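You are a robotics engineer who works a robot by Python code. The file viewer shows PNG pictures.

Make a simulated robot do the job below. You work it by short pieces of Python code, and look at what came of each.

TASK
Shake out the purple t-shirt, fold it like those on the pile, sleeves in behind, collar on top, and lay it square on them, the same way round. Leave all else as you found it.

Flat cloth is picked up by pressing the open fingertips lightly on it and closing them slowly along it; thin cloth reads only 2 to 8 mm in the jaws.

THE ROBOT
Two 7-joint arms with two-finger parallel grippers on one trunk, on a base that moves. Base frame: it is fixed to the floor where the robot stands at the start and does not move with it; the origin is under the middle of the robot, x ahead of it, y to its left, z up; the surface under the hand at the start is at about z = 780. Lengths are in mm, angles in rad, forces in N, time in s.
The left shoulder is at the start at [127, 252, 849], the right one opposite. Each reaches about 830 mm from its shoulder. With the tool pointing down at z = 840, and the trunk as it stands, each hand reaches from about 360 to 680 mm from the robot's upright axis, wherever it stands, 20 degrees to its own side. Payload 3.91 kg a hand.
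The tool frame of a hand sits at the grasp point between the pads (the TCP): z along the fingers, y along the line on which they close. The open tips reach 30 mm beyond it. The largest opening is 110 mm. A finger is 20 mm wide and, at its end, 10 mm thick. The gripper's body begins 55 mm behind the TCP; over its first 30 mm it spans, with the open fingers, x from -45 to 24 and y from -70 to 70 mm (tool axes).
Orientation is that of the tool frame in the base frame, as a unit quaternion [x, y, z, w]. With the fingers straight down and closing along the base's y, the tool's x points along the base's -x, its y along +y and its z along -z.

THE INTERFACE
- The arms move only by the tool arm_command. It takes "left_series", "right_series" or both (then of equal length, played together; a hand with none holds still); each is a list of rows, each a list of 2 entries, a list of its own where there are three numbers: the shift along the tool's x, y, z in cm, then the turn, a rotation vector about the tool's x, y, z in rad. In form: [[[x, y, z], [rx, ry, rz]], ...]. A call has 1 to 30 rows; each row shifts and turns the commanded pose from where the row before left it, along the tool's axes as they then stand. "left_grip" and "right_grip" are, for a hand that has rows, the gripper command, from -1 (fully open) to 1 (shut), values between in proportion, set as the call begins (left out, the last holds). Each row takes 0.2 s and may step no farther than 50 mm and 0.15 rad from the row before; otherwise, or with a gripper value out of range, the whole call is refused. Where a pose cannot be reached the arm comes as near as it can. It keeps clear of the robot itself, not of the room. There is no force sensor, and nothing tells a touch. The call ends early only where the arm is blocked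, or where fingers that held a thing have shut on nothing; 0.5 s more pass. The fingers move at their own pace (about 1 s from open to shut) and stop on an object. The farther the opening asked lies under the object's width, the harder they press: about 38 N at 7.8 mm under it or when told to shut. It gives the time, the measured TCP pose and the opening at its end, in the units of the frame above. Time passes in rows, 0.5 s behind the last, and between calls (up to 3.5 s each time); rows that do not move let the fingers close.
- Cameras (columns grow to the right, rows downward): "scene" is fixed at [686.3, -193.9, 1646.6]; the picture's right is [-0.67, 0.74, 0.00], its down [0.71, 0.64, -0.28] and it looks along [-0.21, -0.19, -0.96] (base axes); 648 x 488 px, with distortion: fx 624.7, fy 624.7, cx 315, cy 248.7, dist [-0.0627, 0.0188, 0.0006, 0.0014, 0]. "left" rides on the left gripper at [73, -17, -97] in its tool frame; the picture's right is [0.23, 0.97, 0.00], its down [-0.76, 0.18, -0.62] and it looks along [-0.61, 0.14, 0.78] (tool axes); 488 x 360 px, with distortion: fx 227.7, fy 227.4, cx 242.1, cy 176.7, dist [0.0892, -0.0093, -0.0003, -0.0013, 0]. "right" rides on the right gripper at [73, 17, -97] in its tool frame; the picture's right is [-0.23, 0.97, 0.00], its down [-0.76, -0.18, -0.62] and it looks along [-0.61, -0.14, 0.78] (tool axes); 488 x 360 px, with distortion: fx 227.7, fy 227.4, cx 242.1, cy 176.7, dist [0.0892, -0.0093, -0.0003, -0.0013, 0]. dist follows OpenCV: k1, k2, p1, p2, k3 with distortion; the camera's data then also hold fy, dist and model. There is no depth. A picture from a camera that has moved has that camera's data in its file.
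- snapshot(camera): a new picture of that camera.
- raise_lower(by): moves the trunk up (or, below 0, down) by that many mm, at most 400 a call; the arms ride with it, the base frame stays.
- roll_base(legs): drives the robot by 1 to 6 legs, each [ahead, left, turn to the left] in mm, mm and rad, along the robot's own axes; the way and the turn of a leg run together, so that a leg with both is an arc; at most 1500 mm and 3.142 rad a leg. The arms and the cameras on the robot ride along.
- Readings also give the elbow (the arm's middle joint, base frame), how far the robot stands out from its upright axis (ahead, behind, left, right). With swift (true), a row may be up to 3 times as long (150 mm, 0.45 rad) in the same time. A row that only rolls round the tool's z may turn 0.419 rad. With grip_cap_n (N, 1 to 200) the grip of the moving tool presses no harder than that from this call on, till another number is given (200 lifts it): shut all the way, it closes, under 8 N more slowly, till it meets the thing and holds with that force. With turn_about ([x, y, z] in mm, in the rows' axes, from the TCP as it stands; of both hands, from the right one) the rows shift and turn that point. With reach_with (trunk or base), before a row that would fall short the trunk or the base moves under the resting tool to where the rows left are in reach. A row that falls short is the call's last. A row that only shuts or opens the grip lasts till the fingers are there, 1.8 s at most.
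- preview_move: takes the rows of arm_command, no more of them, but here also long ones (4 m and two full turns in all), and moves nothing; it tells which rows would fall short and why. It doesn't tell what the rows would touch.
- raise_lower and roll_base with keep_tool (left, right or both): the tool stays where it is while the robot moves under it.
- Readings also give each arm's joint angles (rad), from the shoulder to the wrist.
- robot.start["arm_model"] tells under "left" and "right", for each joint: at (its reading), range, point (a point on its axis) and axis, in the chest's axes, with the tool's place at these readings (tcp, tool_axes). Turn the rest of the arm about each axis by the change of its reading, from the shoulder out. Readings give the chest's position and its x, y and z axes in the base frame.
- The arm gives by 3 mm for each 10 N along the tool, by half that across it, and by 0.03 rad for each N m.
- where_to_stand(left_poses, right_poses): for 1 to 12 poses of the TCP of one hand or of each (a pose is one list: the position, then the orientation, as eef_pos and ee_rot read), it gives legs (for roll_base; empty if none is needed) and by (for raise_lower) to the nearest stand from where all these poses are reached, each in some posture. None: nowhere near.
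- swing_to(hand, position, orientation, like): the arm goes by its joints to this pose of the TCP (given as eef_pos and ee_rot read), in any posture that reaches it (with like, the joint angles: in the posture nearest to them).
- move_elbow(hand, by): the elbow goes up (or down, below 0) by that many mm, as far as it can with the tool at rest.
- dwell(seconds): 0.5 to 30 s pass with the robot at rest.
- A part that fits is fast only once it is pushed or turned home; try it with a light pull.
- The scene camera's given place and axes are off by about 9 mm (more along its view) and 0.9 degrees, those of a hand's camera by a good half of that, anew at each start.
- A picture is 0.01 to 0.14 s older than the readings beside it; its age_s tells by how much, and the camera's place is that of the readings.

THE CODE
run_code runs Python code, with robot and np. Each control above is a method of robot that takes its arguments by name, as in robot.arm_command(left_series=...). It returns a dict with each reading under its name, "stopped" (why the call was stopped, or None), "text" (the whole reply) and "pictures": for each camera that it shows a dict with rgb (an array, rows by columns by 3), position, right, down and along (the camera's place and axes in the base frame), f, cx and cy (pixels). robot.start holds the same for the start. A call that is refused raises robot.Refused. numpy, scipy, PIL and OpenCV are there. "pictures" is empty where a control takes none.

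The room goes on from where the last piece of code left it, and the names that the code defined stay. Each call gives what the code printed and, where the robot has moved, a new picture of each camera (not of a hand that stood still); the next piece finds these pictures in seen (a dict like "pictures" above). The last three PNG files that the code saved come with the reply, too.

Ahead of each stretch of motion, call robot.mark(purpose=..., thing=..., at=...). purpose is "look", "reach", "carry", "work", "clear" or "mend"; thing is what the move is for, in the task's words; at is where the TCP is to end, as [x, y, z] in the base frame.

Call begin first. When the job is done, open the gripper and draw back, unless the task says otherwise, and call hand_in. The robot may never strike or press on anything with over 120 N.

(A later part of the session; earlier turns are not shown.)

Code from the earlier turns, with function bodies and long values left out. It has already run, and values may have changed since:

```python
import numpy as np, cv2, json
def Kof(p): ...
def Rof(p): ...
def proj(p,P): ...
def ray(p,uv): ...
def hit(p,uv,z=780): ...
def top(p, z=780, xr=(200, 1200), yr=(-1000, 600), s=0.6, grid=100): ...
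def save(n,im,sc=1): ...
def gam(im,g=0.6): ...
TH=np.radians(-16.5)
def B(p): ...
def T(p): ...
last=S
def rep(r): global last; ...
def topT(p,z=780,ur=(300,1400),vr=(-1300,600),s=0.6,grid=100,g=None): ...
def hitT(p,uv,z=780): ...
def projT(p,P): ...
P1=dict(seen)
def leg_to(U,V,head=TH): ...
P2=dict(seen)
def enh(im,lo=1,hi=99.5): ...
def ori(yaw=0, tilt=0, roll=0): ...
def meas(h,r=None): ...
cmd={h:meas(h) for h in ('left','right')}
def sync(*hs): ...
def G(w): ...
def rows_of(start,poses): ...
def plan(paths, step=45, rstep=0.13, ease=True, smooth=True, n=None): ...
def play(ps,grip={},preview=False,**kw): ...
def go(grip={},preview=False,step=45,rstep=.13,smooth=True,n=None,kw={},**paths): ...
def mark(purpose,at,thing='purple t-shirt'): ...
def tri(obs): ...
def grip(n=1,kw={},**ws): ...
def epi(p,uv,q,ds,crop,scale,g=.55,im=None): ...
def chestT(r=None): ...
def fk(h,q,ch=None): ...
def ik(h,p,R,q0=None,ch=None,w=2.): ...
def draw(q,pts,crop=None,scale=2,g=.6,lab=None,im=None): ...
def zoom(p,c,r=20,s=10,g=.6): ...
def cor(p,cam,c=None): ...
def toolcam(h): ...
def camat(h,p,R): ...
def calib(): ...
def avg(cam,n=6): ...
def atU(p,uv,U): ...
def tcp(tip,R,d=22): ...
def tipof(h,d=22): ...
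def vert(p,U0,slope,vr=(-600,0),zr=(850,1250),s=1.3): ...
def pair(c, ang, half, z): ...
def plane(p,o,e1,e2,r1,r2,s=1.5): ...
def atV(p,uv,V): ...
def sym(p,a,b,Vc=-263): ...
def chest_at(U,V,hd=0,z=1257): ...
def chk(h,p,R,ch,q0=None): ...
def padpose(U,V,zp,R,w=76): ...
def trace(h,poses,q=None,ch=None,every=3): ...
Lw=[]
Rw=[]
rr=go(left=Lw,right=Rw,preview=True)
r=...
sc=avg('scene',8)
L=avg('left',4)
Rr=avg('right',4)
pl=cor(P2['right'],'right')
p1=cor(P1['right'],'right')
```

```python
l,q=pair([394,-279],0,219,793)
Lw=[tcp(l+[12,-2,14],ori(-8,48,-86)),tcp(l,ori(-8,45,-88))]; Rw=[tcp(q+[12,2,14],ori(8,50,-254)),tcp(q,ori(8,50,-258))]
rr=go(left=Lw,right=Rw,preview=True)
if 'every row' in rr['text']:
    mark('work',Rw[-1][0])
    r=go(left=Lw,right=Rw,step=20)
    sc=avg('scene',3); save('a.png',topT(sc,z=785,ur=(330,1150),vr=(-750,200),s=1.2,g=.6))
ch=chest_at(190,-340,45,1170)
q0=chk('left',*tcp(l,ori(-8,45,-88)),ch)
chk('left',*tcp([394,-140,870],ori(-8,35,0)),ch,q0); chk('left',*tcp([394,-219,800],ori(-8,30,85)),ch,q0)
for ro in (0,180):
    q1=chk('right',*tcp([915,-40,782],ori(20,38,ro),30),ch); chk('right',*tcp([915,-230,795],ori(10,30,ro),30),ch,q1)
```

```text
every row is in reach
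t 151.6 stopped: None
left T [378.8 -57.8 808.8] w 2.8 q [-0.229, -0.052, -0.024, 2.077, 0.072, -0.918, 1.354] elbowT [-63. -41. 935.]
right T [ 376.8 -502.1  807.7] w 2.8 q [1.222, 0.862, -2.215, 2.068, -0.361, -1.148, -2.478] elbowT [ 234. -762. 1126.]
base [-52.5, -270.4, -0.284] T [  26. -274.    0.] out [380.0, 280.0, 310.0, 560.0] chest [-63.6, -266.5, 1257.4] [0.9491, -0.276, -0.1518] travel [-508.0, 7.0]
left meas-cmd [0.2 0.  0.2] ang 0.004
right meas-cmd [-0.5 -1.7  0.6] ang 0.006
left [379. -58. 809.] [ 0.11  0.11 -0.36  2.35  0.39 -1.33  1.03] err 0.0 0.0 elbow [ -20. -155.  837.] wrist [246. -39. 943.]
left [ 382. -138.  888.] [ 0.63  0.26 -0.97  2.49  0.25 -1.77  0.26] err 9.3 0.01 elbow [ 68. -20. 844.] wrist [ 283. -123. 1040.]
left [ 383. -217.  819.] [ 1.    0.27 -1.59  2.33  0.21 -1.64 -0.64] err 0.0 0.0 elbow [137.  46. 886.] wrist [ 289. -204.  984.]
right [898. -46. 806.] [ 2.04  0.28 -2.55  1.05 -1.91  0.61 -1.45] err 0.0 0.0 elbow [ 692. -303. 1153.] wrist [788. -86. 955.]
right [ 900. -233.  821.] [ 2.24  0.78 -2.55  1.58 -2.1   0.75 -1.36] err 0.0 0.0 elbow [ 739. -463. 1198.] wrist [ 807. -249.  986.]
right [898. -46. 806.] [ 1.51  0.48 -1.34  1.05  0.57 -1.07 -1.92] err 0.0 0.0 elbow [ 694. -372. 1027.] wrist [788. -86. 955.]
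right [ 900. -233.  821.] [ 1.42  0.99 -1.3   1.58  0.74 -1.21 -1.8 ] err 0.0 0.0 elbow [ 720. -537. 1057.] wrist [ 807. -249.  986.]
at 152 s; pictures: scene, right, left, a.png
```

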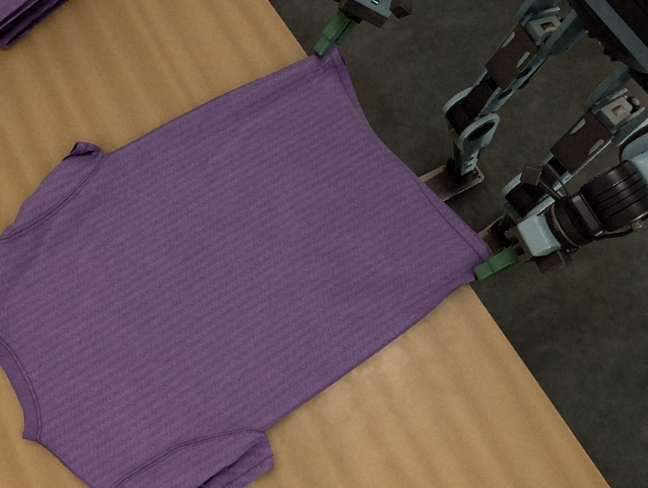

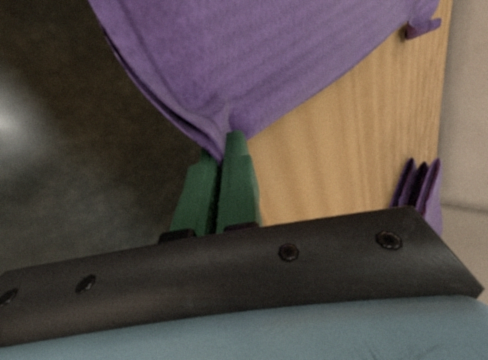

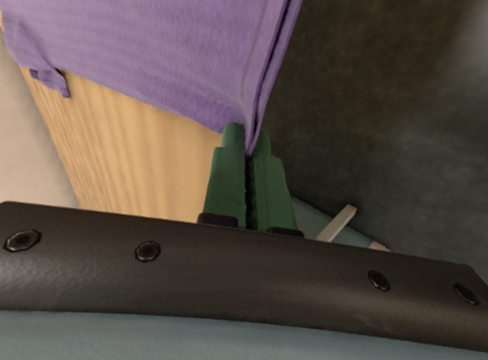

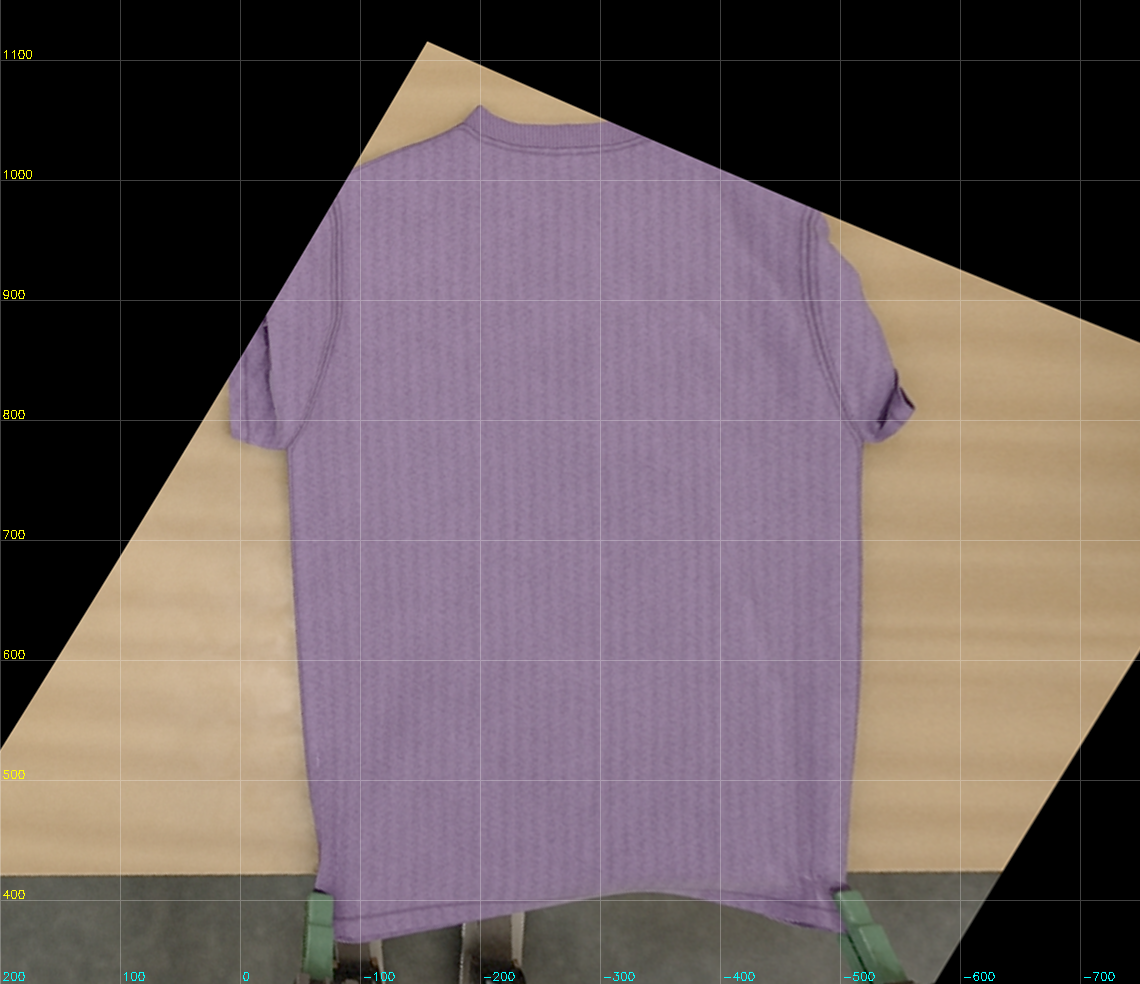

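```python
l=tipof('left'); q=tipof('right'); Rr0=cmd['right'][1]
Lw=[tcp(l,ori(-8,44,-88)),tcp(l+[0,0,3],ori(-6,36,-88)),tcp(l+[-1,0,7],ori(-3,25,-88)),tcp(l+[-2,0,10],ori(0,18,-88))]
Rw=[tcp(q+[-6,0,2],Rr0),tcp(q+[-40,-3,25],Rr0),tcp([385,-505,890],ori(5,42,-230)),tcp([480,-500,950],ori(-5,38,-190))]
ps=plan(dict(left=Lw,right=Rw),35,.13)
for h in ps: ps[h]=[cmd[h]]*2+ps[h]
rr=play(ps,preview=True)
if 'every row' in rr['text']:
    mark('clear',Rw[-1][0])
    r=play(ps,grip={'right':50})
    mark('reach',[890,-50,880])
    r=robot.raise_lower(by=-135,keep_tool='both'); rep(r); sync()
    print(tipof('left'))
```

```text
every row is in reach
t 156.0 stopped: None
left T [385.  -60.6 824.2] w 2.8 q [0.051, -0.072, -0.08, 2.035, -0.101, -1.628, 1.571] elbowT [ 30. -48. 922.]
right T [ 465.9 -499.8  968.4] w 50.2 q [1.407, 0.93, -1.681, 2.196, 0.536, -1.328, -1.772] elbowT [ 247. -774. 1183.]
base [-52.5, -270.4, -0.284] T [  26. -274.    0.] out [470.0, 280.0, 310.0, 560.0] chest [-64.6, -266.2, 1257.9] [0.9496, -0.2761, -0.1484] travel [-508.0, 7.0]
left meas-cmd [-0.2 -0.6  0.3] ang 0.005
right meas-cmd [-0.6 -0.9  1.1] ang 0.006
t 158.0 stopped: None
left T [385.5 -60.4 825.3] w 2.8 q [0.312, -0.093, -0.112, 2.388, -0.143, -1.962, 1.539] elbowT [ 74. -55. 828.]
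right T [ 465.8 -500.   968.7] w 50.2 q [1.74, 1.012, -1.463, 2.464, 0.733, -1.576, -1.803] elbowT [ 281. -791. 1112.]
base [-52.5, -270.4, -0.284] T [  26. -274.    0.] out [470.0, 280.0, 310.0, 580.0] chest [-15.5, -280.4, 1168.9] [0.8744, -0.2542, -0.4133] travel [-422.0, 92.0]
[392.39622428 -60.32062518 804.39965883]
at 158 s; pictures: scene, right, left
```

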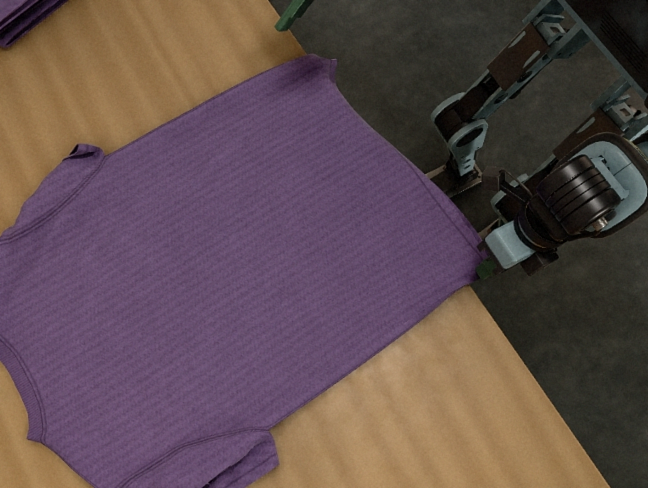

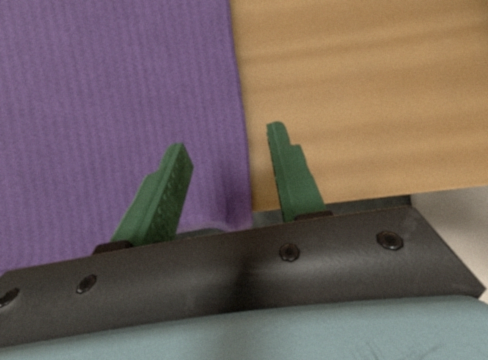

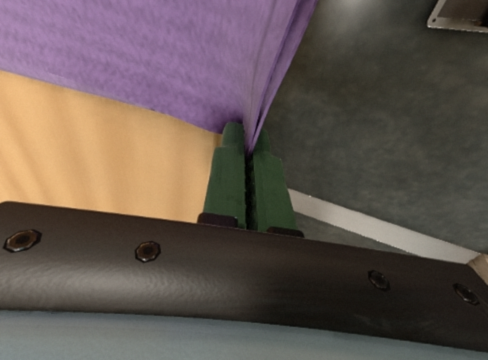

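```python
print(r['text'][:300])
def bodyclear(pts,ch,rad=60):
    c,C=ch; out=1e9
    for a,b in ((pts[3],pts[5]),):
        for t in np.linspace(0,1,8):
            x=C.T@(a+(b-a)*t-c); d=np.maximum(np.abs(x-[0,0,-150])-[115,150,330],0); out=min(out,np.linalg.norm(d)-rad)
    return round(out)
pL,RL=cmd['left']
for tgt in ((190,-345,45),(180,-370,50),(200,-370,45)):
  for q in (last['left_joint angles'],[.9,.9,-1.4,2.3,.3,-1.6,2.6]):
    print(tgt)
    for a in (0,.5,1):
        ch=chest_at(26+(tgt[0]-26)*a,-274+(tgt[1]+274)*a,tgt[2]*a,1169); q,e,ea=ik('left',pL,RL,q,ch,w=2); pts=fk('left',q,ch)[2]
        print('  base',a,np.round(q,2),round(e,1),round(ea,2),np.round(pts[3]),bodyclear(pts,ch))
    for tip,ro in (([392,-95,860],-45),([392,-145,875],0),([392,-195,845],45),([392,-219,808],88)):
        q,e,ea=ik('left',*tcp(tip,ori(0,18,ro)),q,ch,w=2); pts=fk('left',q,ch)[2]; print('  fold',ro,np.round(q,2),round(e,1),round(ea,2),np.round(pts[3]),bodyclear(pts,ch))
  chk('right',*tcp([915,-35,782],ori(20,38,180),30),ch)
```

```text
t: 158.0
left_eef_pos: [352.5, -167.4, 825.3]
left_ee_rot: [-0.577, 0.801, -0.124, 0.098]
left_width: 2.8
left_joint angles: [0.312, -0.093, -0.112, 2.388, -0.143, -1.962, 1.539]
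left_elbow: [54.9, -74.1, 828.1]
left hand out of reach, approached as far as the arm can: row 1
right_eef_pos: [304.6, -
(190, -345, 45)
  base 0 [ 0.3  -0.09 -0.11  2.39 -0.14 -1.96  1.54] 0.0 0.0 [ 74. -55. 828.] 16
  base 0.5 [ 0.32 -0.09 -0.35  2.34 -0.11 -1.96  1.41] 0.0 0.0 [ 75. -95. 829.] 11
  base 1 [ 0.37 -0.08 -0.5   2.28 -0.   -1.97  1.23] 0.0 0.0 [  88. -148.  829.] 19
  fold -45 [ 0.94  0.32 -1.02  2.38  0.58 -1.99  1.38] 0.0 0.0 [119.  53. 888.] 83
  fold 0 [ 1.15  0.25 -1.26  2.4   0.68 -1.98  0.9 ] 0.0 0.0 [172.  72. 921.] 45
  fold 45 [ 1.3   0.18 -1.55  2.34  0.67 -1.83  0.38] 0.0 0.0 [213.  75. 950.] 25
  fold 88 [ 1.46  0.11 -1.8   2.26  0.68 -1.64 -0.17] 0.0 0.0 [248.  79. 985.] 25
(190, -345, 45)
  base 0 [ 1.02  0.92 -1.12  2.39  0.62 -1.61  2.8 ] 0.0 0.0 [218. 227. 985.] 141
  base 0.5 [ 1.12  0.7  -1.25  2.34  0.62 -1.63  2.56] 0.0 0.0 [158. 193. 958.] 127
  base 1 [ 1.19  0.57 -1.34  2.28  0.69 -1.57  2.28] 0.0 0.0 [ 91. 132. 954.] 127
  fold -45 [ 1.43  0.48 -1.45  2.38  0.84 -1.65  1.77] 0.0 0.0 [148. 149. 999.] 83
  fold 0 [ 1.61  0.32 -1.61  2.4   0.9  -1.64  1.24] 0.0 0.0 [ 212.  139. 1037.] 45
  fold 45 [ 1.72  0.12 -1.83  2.34  0.86 -1.52  0.7 ] 0.0 0.0 [ 269.  108. 1063.] 25
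  fold 88 [ 1.84 -0.03 -2.04  2.26  0.82 -1.35  0.14] 0.0 0.0 [ 309.   77. 1096.] 25
right [898. -41. 806.] [ 1.59  0.45 -1.48  1.01  0.65 -1.02 -1.87] err 0.0 0.0 elbow [ 696. -363. 1042.] wrist [788. -81. 955.]
(180, -370, 50)
  base 0 [ 0.3  -0.09 -0.11  2.39 -0.14 -1.96  1.54] 0.0 0.0 [ 74. -55. 828.] 16
  base 0.5 [ 0.37 -0.1  -0.35  2.29 -0.09 -1.96  1.38] 0.0 0.0 [  76. -104.  830.] 18
  base 1 [ 0.47 -0.12 -0.5   2.16  0.04 -1.96  1.18] 0.0 0.0 [  92. -165.  834.] 33
  fold -45 [ 0.92  0.23 -0.93  2.27  0.56 -1.99  1.18] 0.0 0.0 [ 96.   2. 880.] 112
  fold 0 [ 1.11  0.21 -1.17  2.31  0.67 -1.97  0.7 ] 0.0 0.0 [132.  30. 912.] 71
  fold 45 [ 1.25  0.17 -1.46  2.27  0.67 -1.82  0.17] 0.0 0.0 [162.  43. 939.] 48
  fold 88 [ 1.4   0.13 -1.71  2.21  0.68 -1.63 -0.38] 0.0 0.0 [189.  55. 972.] 47
(180, -370, 50)
  base 0 [ 1.02  0.92 -1.12  2.39  0.62 -1.61  2.8 ] 0.0 0.0 [218. 227. 985.] 141
  base 0.5 [ 1.14  0.68 -1.25  2.29  0.65 -1.6   2.5 ] 0.0 0.0 [140. 181. 960.] 139
  base 1 [ 1.25  0.51 -1.33  2.16  0.76 -1.52  2.15] 0.0 0.0 [ 66.  98. 959.] 153
  fold -45 [ 1.46  0.44 -1.43  2.27  0.9  -1.58  1.63] 0.0 0.0 [ 110.  119. 1007.] 112
  fold 0 [ 1.63  0.31 -1.58  2.31  0.95 -1.56  1.08] 0.0 0.0 [ 164.  115. 1044.] 71
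  fold 45 [ 1.73  0.14 -1.81  2.27  0.9  -1.45  0.53] 0.0 0.0 [ 216.   92. 1068.] 48
  fold 88 [ 1.84 -0.   -2.01  2.21  0.85 -1.28 -0.03] 0.0 0.0 [ 255.   68. 1098.] 47
right [898. -41. 806.] [ 1.59  0.52 -1.46  0.98  0.67 -1.01 -1.86] err 0.0 0.0 elbow [ 696. -362. 1044.] wrist [788. -81. 955.]
(200, -370, 45)
  base 0 [ 0.3  -0.09 -0.11  2.39 -0.14 -1.96  1.54] 0.0 0.0 [ 74. -55. 828.] 16
  base 0.5 [ 0.32 -0.07 -0.31  2.36 -0.08 -1.97  1.39] 0.0 0.0 [  77. -101.  828.] 17
  base 1 [ 0.39 -0.05 -0.42  2.29  0.06 -1.98  1.2 ] 0.0 0.0 [  94. -160.  828.] 33
  fold -45 [ 0.89  0.36 -0.91  2.4   0.6  -1.99  1.28] 0.0 0.0 [107.  29. 883.] 93
  fold 0 [ 1.09  0.32 -1.17  2.44  0.68 -1.99  0.81] 0.0 0.0 [154.  52. 913.] 55
  fold 45 [ 1.24  0.27 -1.48  2.39  0.65 -1.85  0.28] 0.0 0.0 [192.  61. 938.] 35
  fold 88 [ 1.4   0.21 -1.74  2.32  0.64 -1.67 -0.27] 0.0 0.0 [224.  70. 971.] 34
(200, -370, 45)
  base 0 [ 1.02  0.92 -1.12  2.39  0.62 -1.61  2.8 ] 0.0 0.0 [218. 227. 985.] 141
  base 0.5 [ 1.11  0.75 -1.24  2.36  0.63 -1.6   2.54] 0.0 0.0 [151. 189. 964.] 128
  base 1 [ 1.19  0.65 -1.31  2.29  0.72 -1.52  2.22] 0.0 0.0 [ 78. 117. 963.] 135
  fold -45 [ 1.42  0.57 -1.42  2.4   0.86 -1.61  1.7 ] 0.0 0.0 [ 129.  136. 1005.] 93
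  fold 0 [ 1.59  0.42 -1.58  2.44  0.91 -1.62  1.18] 0.0 0.0 [ 192.  130. 1037.] 55
  fold 45 [ 1.7   0.23 -1.82  2.39  0.84 -1.52  0.64] 0.0 0.0 [ 251.  104. 1059.] 35
  fold 88 [ 1.82  0.07 -2.04  2.32  0.79 -1.35  0.09] 0.0 0.0 [ 295.   77. 1090.] 34
right [898. -41. 806.] [ 1.6   0.37 -1.48  0.91  0.66 -1.02 -1.88] err 0.0 0.0 elbow [ 694. -363. 1041.] wrist [788. -81. 955.]
at 158 s; pictures: none, as the robot has not moved
```

```python
mark('reach',[890,-50,880])
r=robot.move_elbow(hand='left',by=105); rep(r); sync()
r=robot.roll_base(legs=[leg_to(180,-370,TH+np.radians(50))],keep_tool='left'); rep(r); sync()
print(tipof('left')); print([l for l in r['text'].split('\n') if 'reach' in l or 'short' in l])
```

```text
t 160.1 stopped: None
left T [384.9 -60.5 824.8] w 2.8 q [0.74, 0.785, -0.792, 2.389, 0.525, -1.744, 2.594] elbowT [178. 199. 929.]
right T [ 465.9 -500.   967.8] w 50.2 q [1.738, 1.012, -1.464, 2.463, 0.731, -1.576, -1.803] elbowT [ 281. -791. 1112.]
base [-52.5, -270.4, -0.284] T [  26. -274.    0.] out [470.0, 280.0, 550.0, 580.0] chest [-15.4, -280.4, 1168.8] [0.8743, -0.2542, -0.4135] travel [-422.0, 92.0]
t 167.6 stopped: None
left T [384.9 -61.6 824.6] w 2.8 q [1.037, 0.431, -1.108, 2.157, 0.649, -1.674, 1.99] elbowT [ 58.  57. 911.]
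right T [ 635.1 -181.9  967.7] w 50.2 q [1.737, 1.012, -1.464, 2.463, 0.731, -1.576, -1.803] elbowT [ 736. -511. 1112.]
base [62.2, -408.0, 0.574] T [ 176. -374.    0.] out [470.0, 280.0, 440.0, 580.0] chest [97.6, -382.9, 1169.0] [0.7614, 0.4995, -0.4133] travel [-422.0, 92.0]
[391.62549965 -61.54865404 803.66843685]
[]
at 168 s; pictures: scene, right
```

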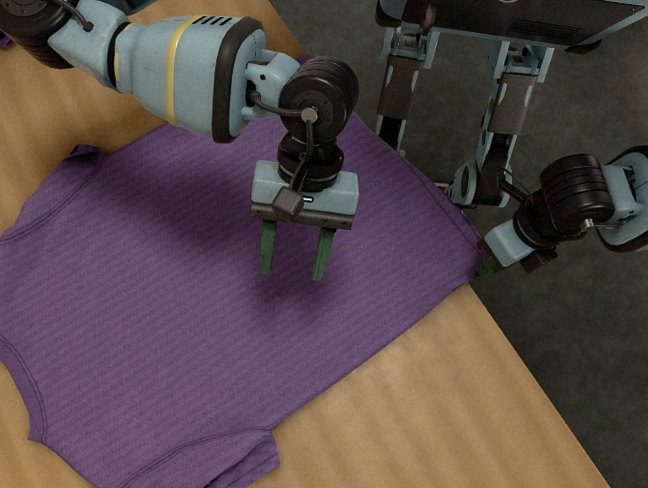

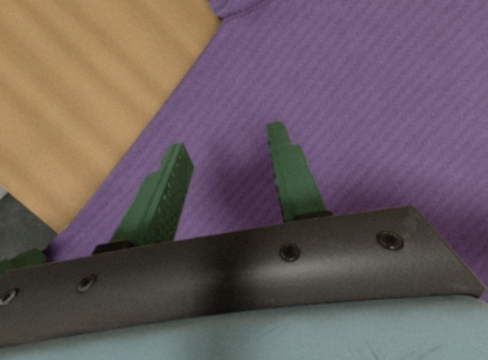

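```python
Rw=[tcp([905,-45,880],ori(15,38,180),30)]
rr=go(right=Rw,preview=True)
if 'every row' in rr['text']:
    r=go(right=Rw,step=45)
    Rr=avg('right',5)
    save('a.png',topT(Rr,z=786,ur=(780,1100),vr=(-220,120),s=3,grid=50,g=.55))
```

```text
every row is in reach
t 169.8 stopped: None
left T [385.4 -61.8 824.7] w 2.8 q [1.037, 0.429, -1.108, 2.155, 0.649, -1.674, 1.991] elbowT [ 58.  57. 911.]
right T [887.7 -49.9 903.6] w 50.2 q [1.714, 0.606, -1.405, 1.215, 0.71, -1.286, -1.817] elbowT [ 714. -381. 1084.]
base [62.3, -408.1, 0.574] T [ 176. -374.    0.] out [740.0, 280.0, 440.0, 490.0] chest [98.0, -383.2, 1168.9] [0.7612, 0.4995, -0.4135] travel [-422.0, 92.0]
right meas-cmd [ 0.6 -0.1 -0. ] ang 0.003
at 170 s; pictures: scene, right, a.png
```

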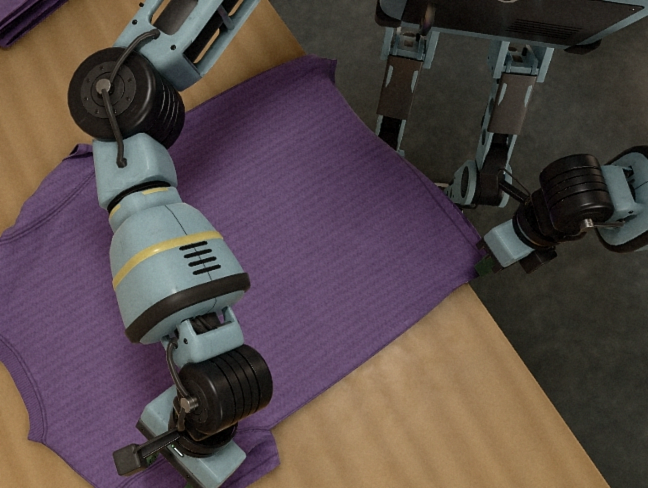

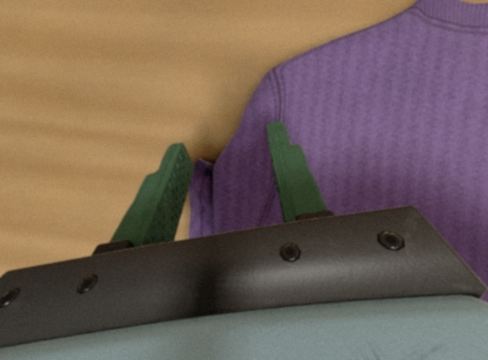

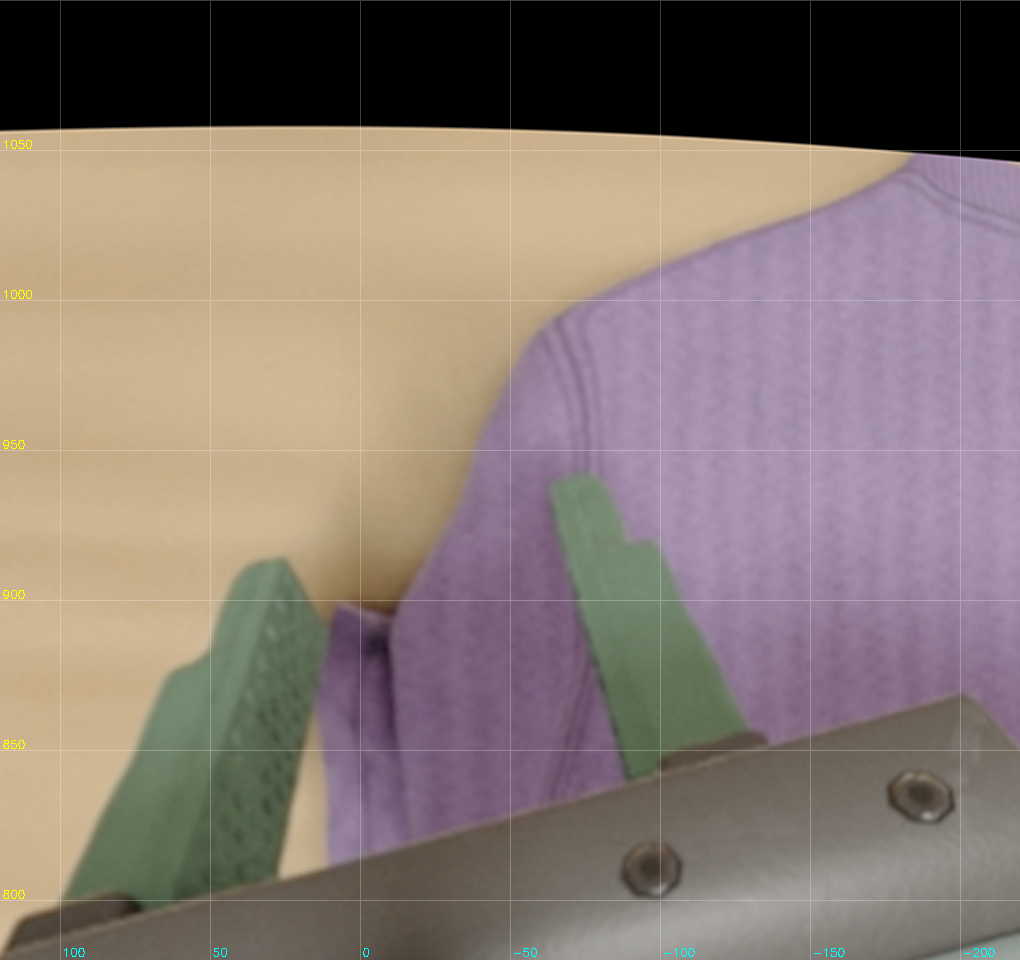

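```python
RA=Rr
Rw=[tcp([875,2,825],ori(10,38,180),30)]
rr=go(right=Rw+[tcp([875,2,786],ori(10,38,180),30)],preview=True)
if 'every row' in rr['text']:
    mark('reach',tcp([875,2,786],ori(10,38,180),30)[0])
    r=go(right=Rw,grip={'right':26},step=30)
    Rr=avg('right',5)
    save('a.png',gam(Rr['rgb'][60:250,130:330],.5),5)
    save('b.png',gam(RA['rgb'][60:250,130:330],.5),5)
```

```text
every row is in reach
t 171.1 stopped: None
left T [385.3 -61.8 824.7] w 2.8 q [1.037, 0.429, -1.108, 2.155, 0.649, -1.674, 1.991] elbowT [ 58.  57. 911.]
right T [857.2  -1.7 848.2] w 26.4 q [1.656, 0.375, -1.424, 0.949, 0.635, -1.251, -1.71] elbowT [ 675. -317. 1058.]
base [62.3, -408.1, 0.574] T [ 176. -374.    0.] out [760.0, 280.0, 440.0, 420.0] chest [98.1, -383.2, 1168.9] [0.7612, 0.4995, -0.4135] travel [-422.0, 92.0]
right meas-cmd [ 0.4 -0.5 -0.4] ang 0.006
at 171 s; pictures: scene, right, a.png, b.png
```

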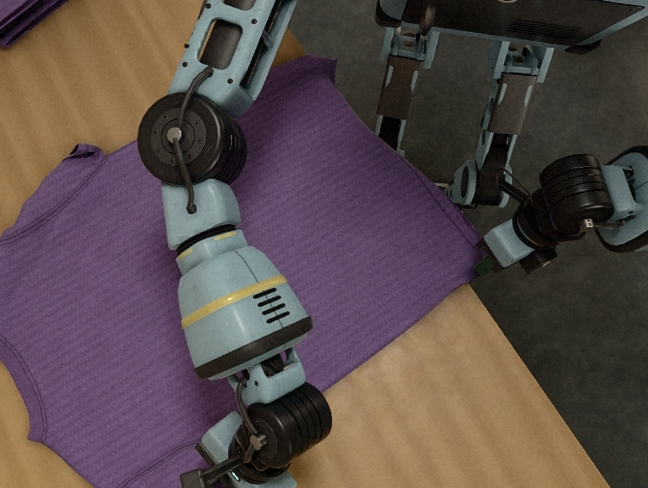

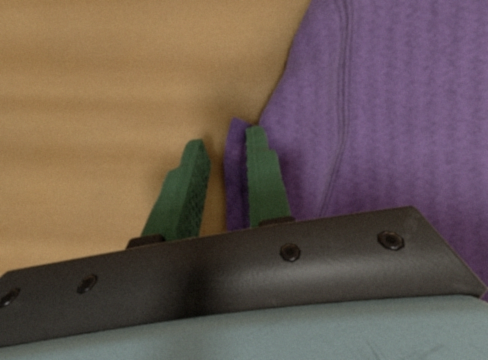

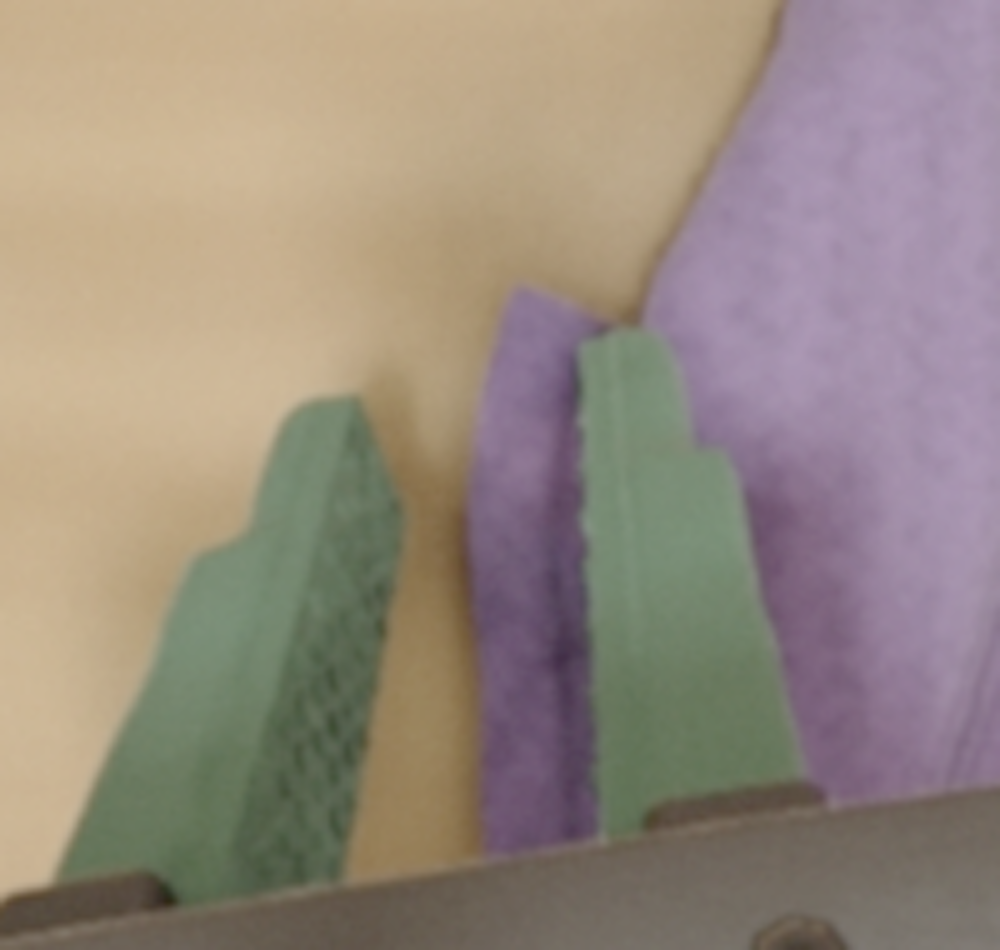

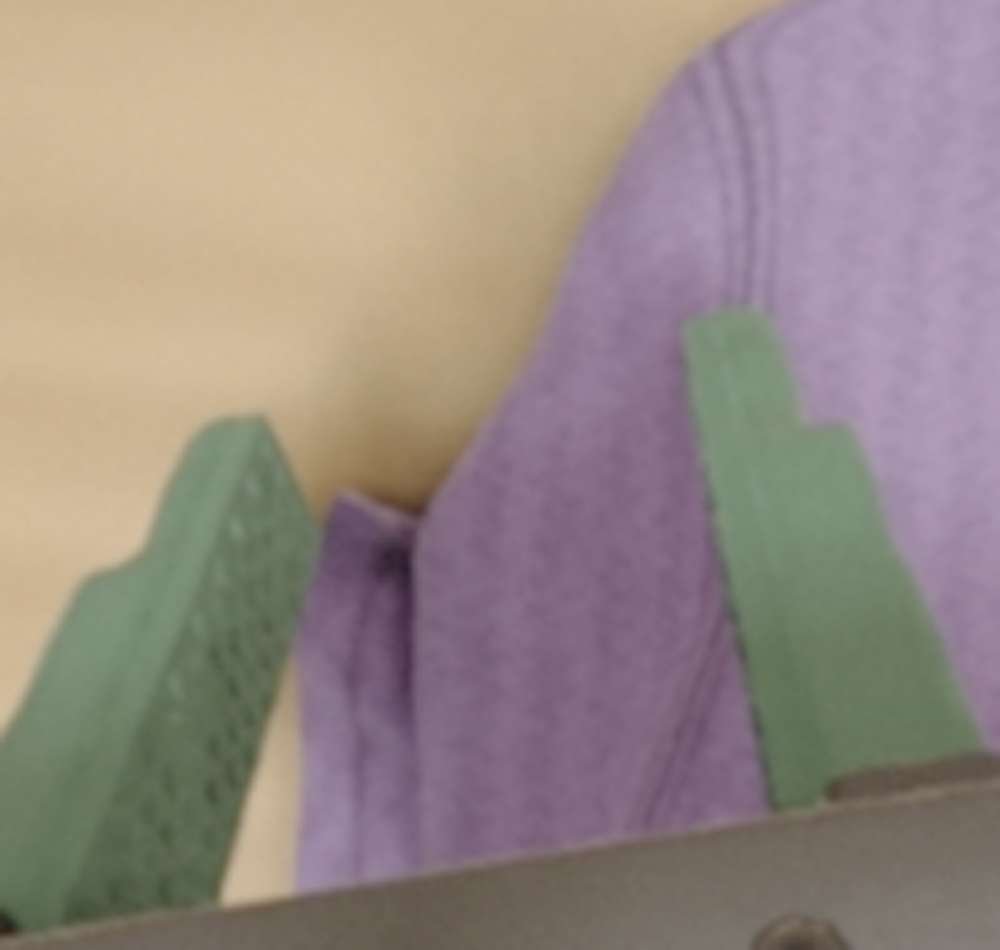

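```python
print('corner',tri([(RA,(198.1,157.5)),(Rr,(232.9,117.1))]))
print('pleat',tri([(RA,(213.5,163)),(Rr,(258,122))]))
print('edge',tri([(RA,(189.5,188)),(Rr,(223.5,156))]))
for z in (785,795): print(z,np.round(hitT(Rr,[[223.5,160],[226,215],[241,165],[258,122]],z),1).tolist())
```

```text
corner (array([898.91514103,   2.89675152, 796.95929873]), [array([-0.2, -0.1]), array([0.2, 0.2])])
pleat (array([893.83305429, -15.83735839, 802.94720741]), [array([0.4, 0.4]), array([-0.6, -0.6])])
edge (array([868.45942146,   7.71762862, 805.02206092]), [array([-1.1, -1. ]), array([1.5, 1.2])])
785 [[867.6, 13.3, 785.0], [822.5, 11.6, 785.0], [863.3, -1.1, 785.0], [897.3, -15.0, 785.0]]
795 [[867.0, 11.1, 795.0], [824.4, 9.5, 795.0], [863.0, -2.5, 795.0], [895.1, -15.7, 795.0]]
at 171 s; pictures: none, as the robot has not moved
```

```python
Rf=ori(7,38,180)
r=go(right=[tcp([882,4,808],Rf,30),tcp([884,3.5,790],Rf,30)],grip={'right':20},step=14)
R2=avg('right',3)
r=grip(right=0)
R3=avg('right',3)
save('a.png',np.hstack([gam(R2['rgb'][60:250,130:330],.5),gam(R3['rgb'][60:250,130:330],.5)]),3.5)
```

```text
t 172.2 stopped: None
left T [385.2 -61.6 824.6] w 2.8 q [1.037, 0.429, -1.108, 2.155, 0.649, -1.674, 1.991] elbowT [ 58.  57. 911.]
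right T [865.5   1.3 813.8] w 20.1 q [1.621, 0.279, -1.424, 0.745, 0.616, -1.168, -1.705] elbowT [ 654. -295. 1044.]
base [62.3, -408.1, 0.574] T [ 176. -374.    0.] out [760.0, 280.0, 440.0, 380.0] chest [98.1, -383.0, 1168.9] [0.7612, 0.4994, -0.4137] travel [-422.0, 92.0]
right meas-cmd [-0.2  0.   0.2] ang 0.003
t 177.5 stopped: None
left T [385.2 -61.7 824.6] w 2.8 q [1.037, 0.429, -1.108, 2.155, 0.649, -1.674, 1.991] elbowT [ 58.  57. 911.]
right T [865.7   1.  813.9] w 2.5 q [1.621, 0.281, -1.424, 0.745, 0.616, -1.168, -1.705] elbowT [ 654. -295. 1044.]
base [62.3, -408.1, 0.574] T [ 176. -374.    0.] out [760.0, 280.0, 440.0, 380.0] chest [98.0, -383.1, 1168.9] [0.7612, 0.4995, -0.4136] travel [-422.0, 92.0]
right meas-cmd [-0.  -0.2  0.3] ang 0.003
at 178 s; pictures: scene, right, a.png
```

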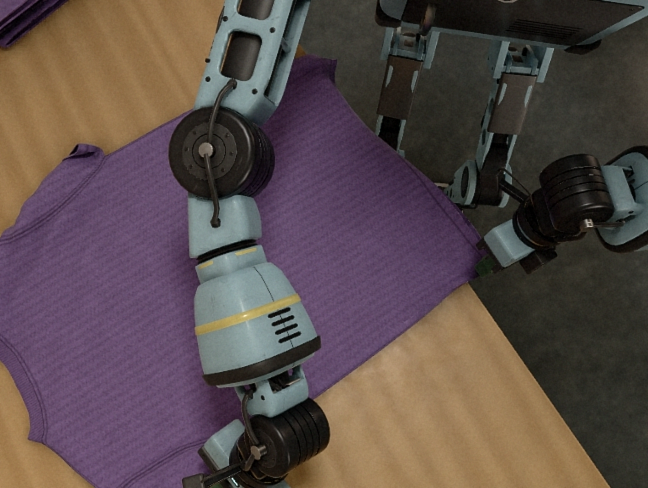

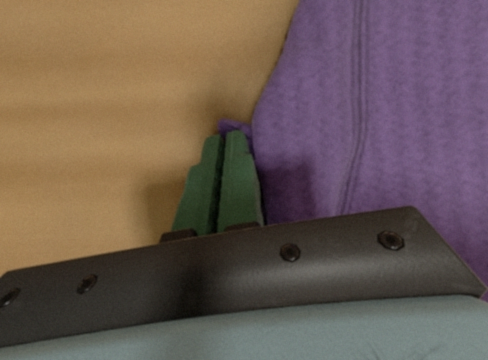

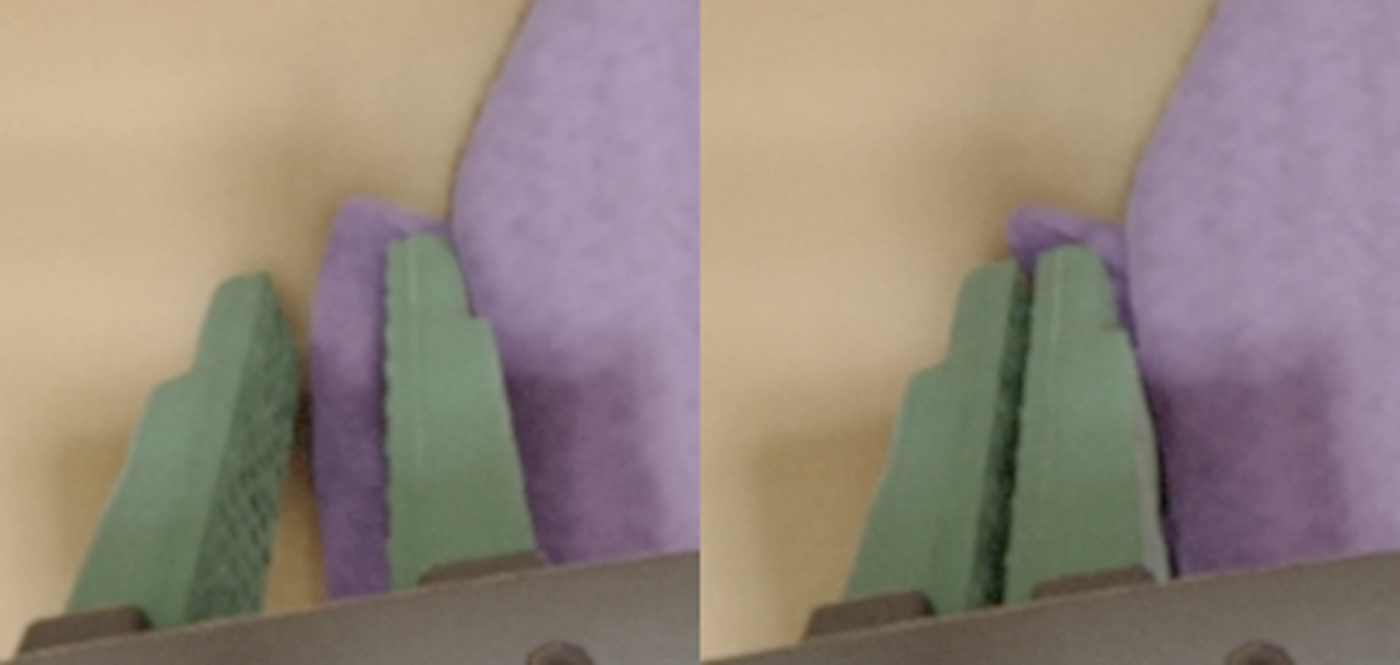

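```python
Lw=[tcp([391,-68,822],ori(0,18,-68)),tcp([390,-92,850],ori(0,18,-40)),tcp([390,-140,866],ori(0,18,0))]
Rw=[tcp([872,8,845],ori(8,38,180),27),tcp([860,-35,915],ori(8,36,180),27),tcp([855,-140,950],ori(5,32,180),27)]
rr=go(left=Lw,right=Rw,preview=True)
if 'every row' in rr['text']:
    mark('work',Rw[-1][0])
    r=go(left=Lw,right=Rw,step=30,rstep=.14)
    sc=avg('scene',3); Rr=avg('right',3)
    save('a.png',topT(sc,z=785,ur=(330,1150),vr=(-750,200),s=1.2,g=.6))
```

```text
every row is in reach
t 180.7 stopped: None
left T [ 384.  -140.8  887.1] w 2.8 q [1.431, 0.312, -1.442, 2.295, 0.855, -1.7, 0.953] elbowT [145.  96. 989.]
right T [ 841.  -142.3  972.7] w 2.5 q [1.749, 0.853, -1.302, 1.667, 0.855, -1.648, -1.627] elbowT [ 736. -459. 1109.]
base [62.3, -408.0, 0.574] T [ 176. -374.    0.] out [640.0, 280.0, 400.0, 560.0] chest [98.1, -383.2, 1169.1] [0.7613, 0.4996, -0.4133] travel [-422.0, 92.0]
left meas-cmd [ 0.8 -0.8  0.2] ang 0.006
right meas-cmd [ 0.3 -1.  -0.2] ang 0.003
at 181 s; pictures: scene, right, left, a.png
```

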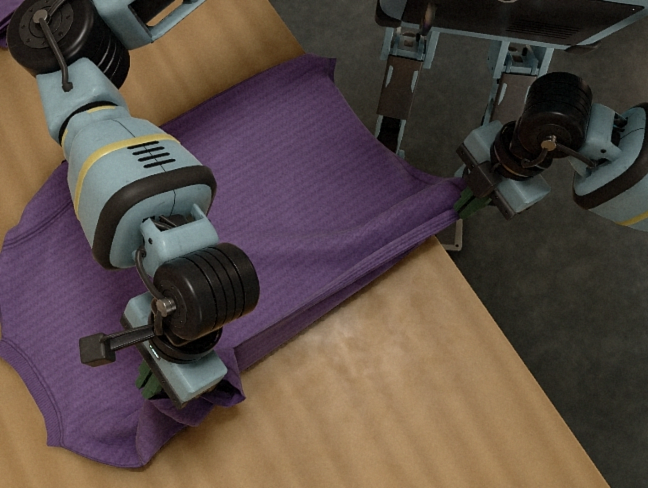

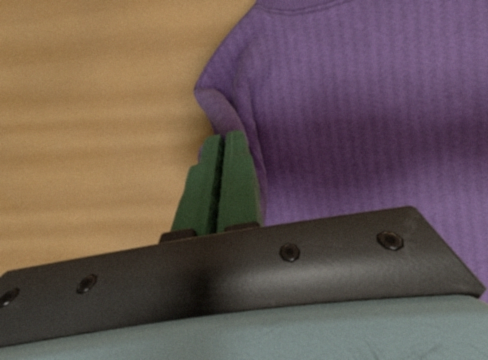

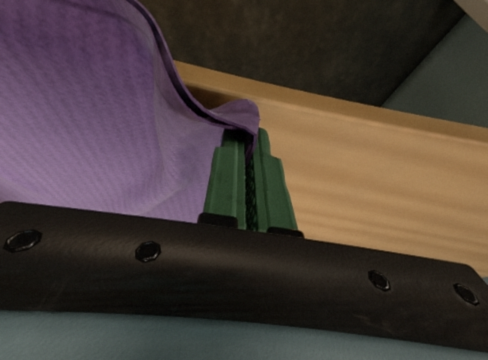

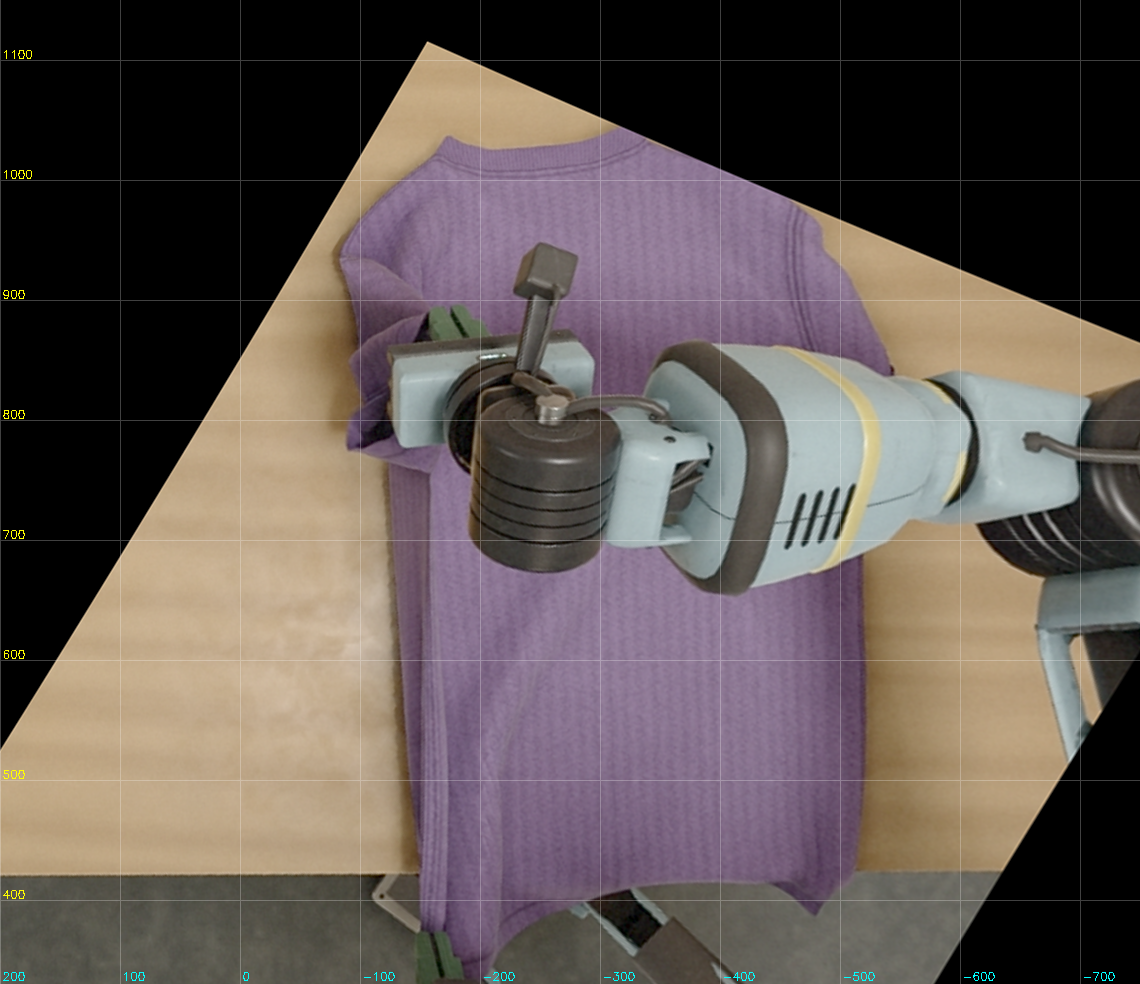

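```python
save('a.png',gam(sc['rgb'][320:488,30:290],.5),4.5)
save('b.png',gam(Rr['rgb'][0:200,150:350],.5),5)
print('S',tri([(Rr,(195,92)),(sc,(143,467))]))
```

```text
S (array([932.63357167, -79.72232455, 797.89178372]), [array([-0.1, -0.6]), array([ 0.6, -0.3])])
at 181 s; pictures: a.png, b.png
```

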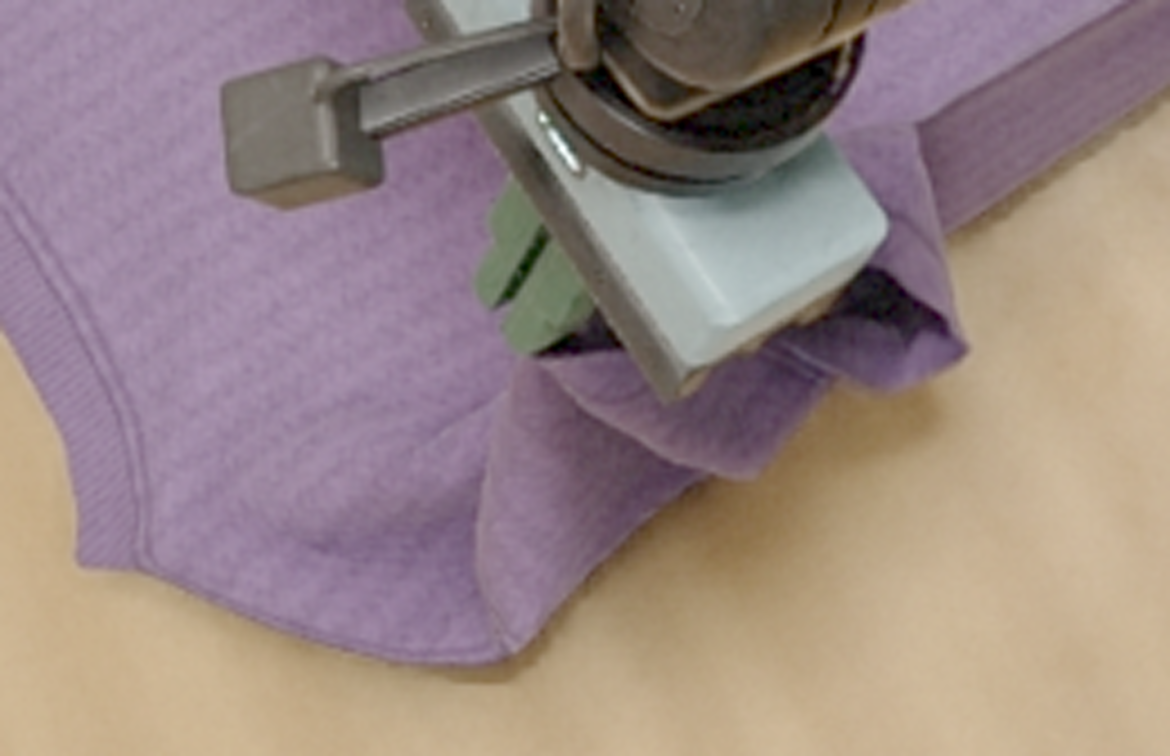

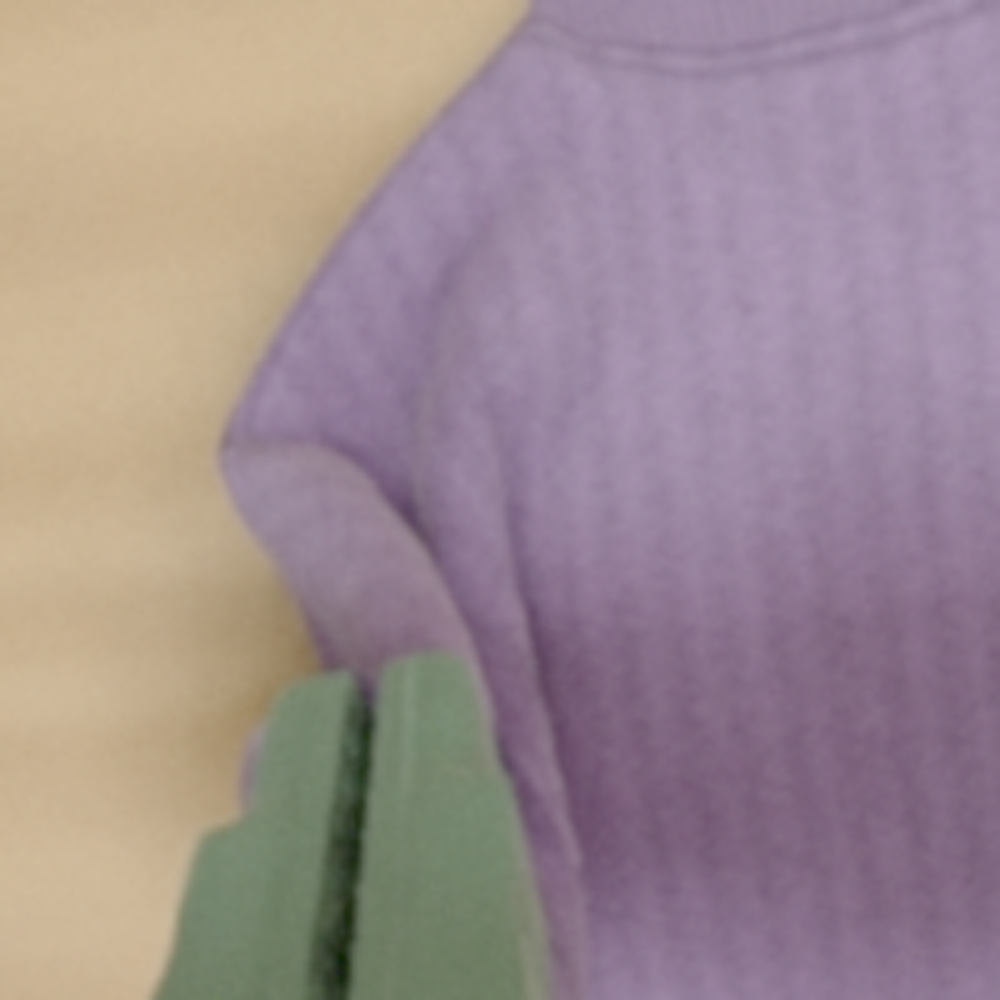

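```python
Lw=[tcp([390,-175,852],ori(0,18,35)),tcp([390,-200,825],ori(0,18,65)),tcp([390,-208,803],ori(0,18,86))]
Rw=[tcp([872,-185,915],ori(5,32,180),27),tcp([882,-232,860],ori(5,32,180),27),tcp([885,-252,806],ori(5,32,180),27)]
rr=go(left=Lw,right=Rw,preview=True)
if 'every row' in rr['text']:
    mark('work',Rw[-1][0])
    r=go(left=Lw,right=Rw,step=30,rstep=.14)
    sc=avg('scene',3); Rr=avg('right',3)
    save('a.png',topT(sc,z=785,ur=(330,1150),vr=(-750,200),s=1.2,g=.6))
```

```text
every row is in reach
t 184.1 stopped: None
left T [ 383.8 -207.7  824.2] w 2.8 q [1.663, 0.103, -1.897, 2.201, 0.789, -1.412, -0.161] elbowT [ 219.   80. 1044.]
right T [ 870.8 -253.8  827.9] w 2.5 q [1.468, 1.107, -1.401, 1.728, 0.709, -1.267, -1.555] elbowT [ 723. -554. 1077.]
base [62.3, -408.1, 0.574] T [ 176. -374.    0.] out [570.0, 280.0, 340.0, 600.0] chest [97.8, -383.3, 1169.8] [0.7618, 0.4999, -0.412] travel [-422.0, 92.0]
left meas-cmd [0.6 0.3 0.3] ang 0.002
right meas-cmd [ 0.  -0.6 -1. ] ang 0.003
at 185 s; pictures: scene, right, left, a.png
```

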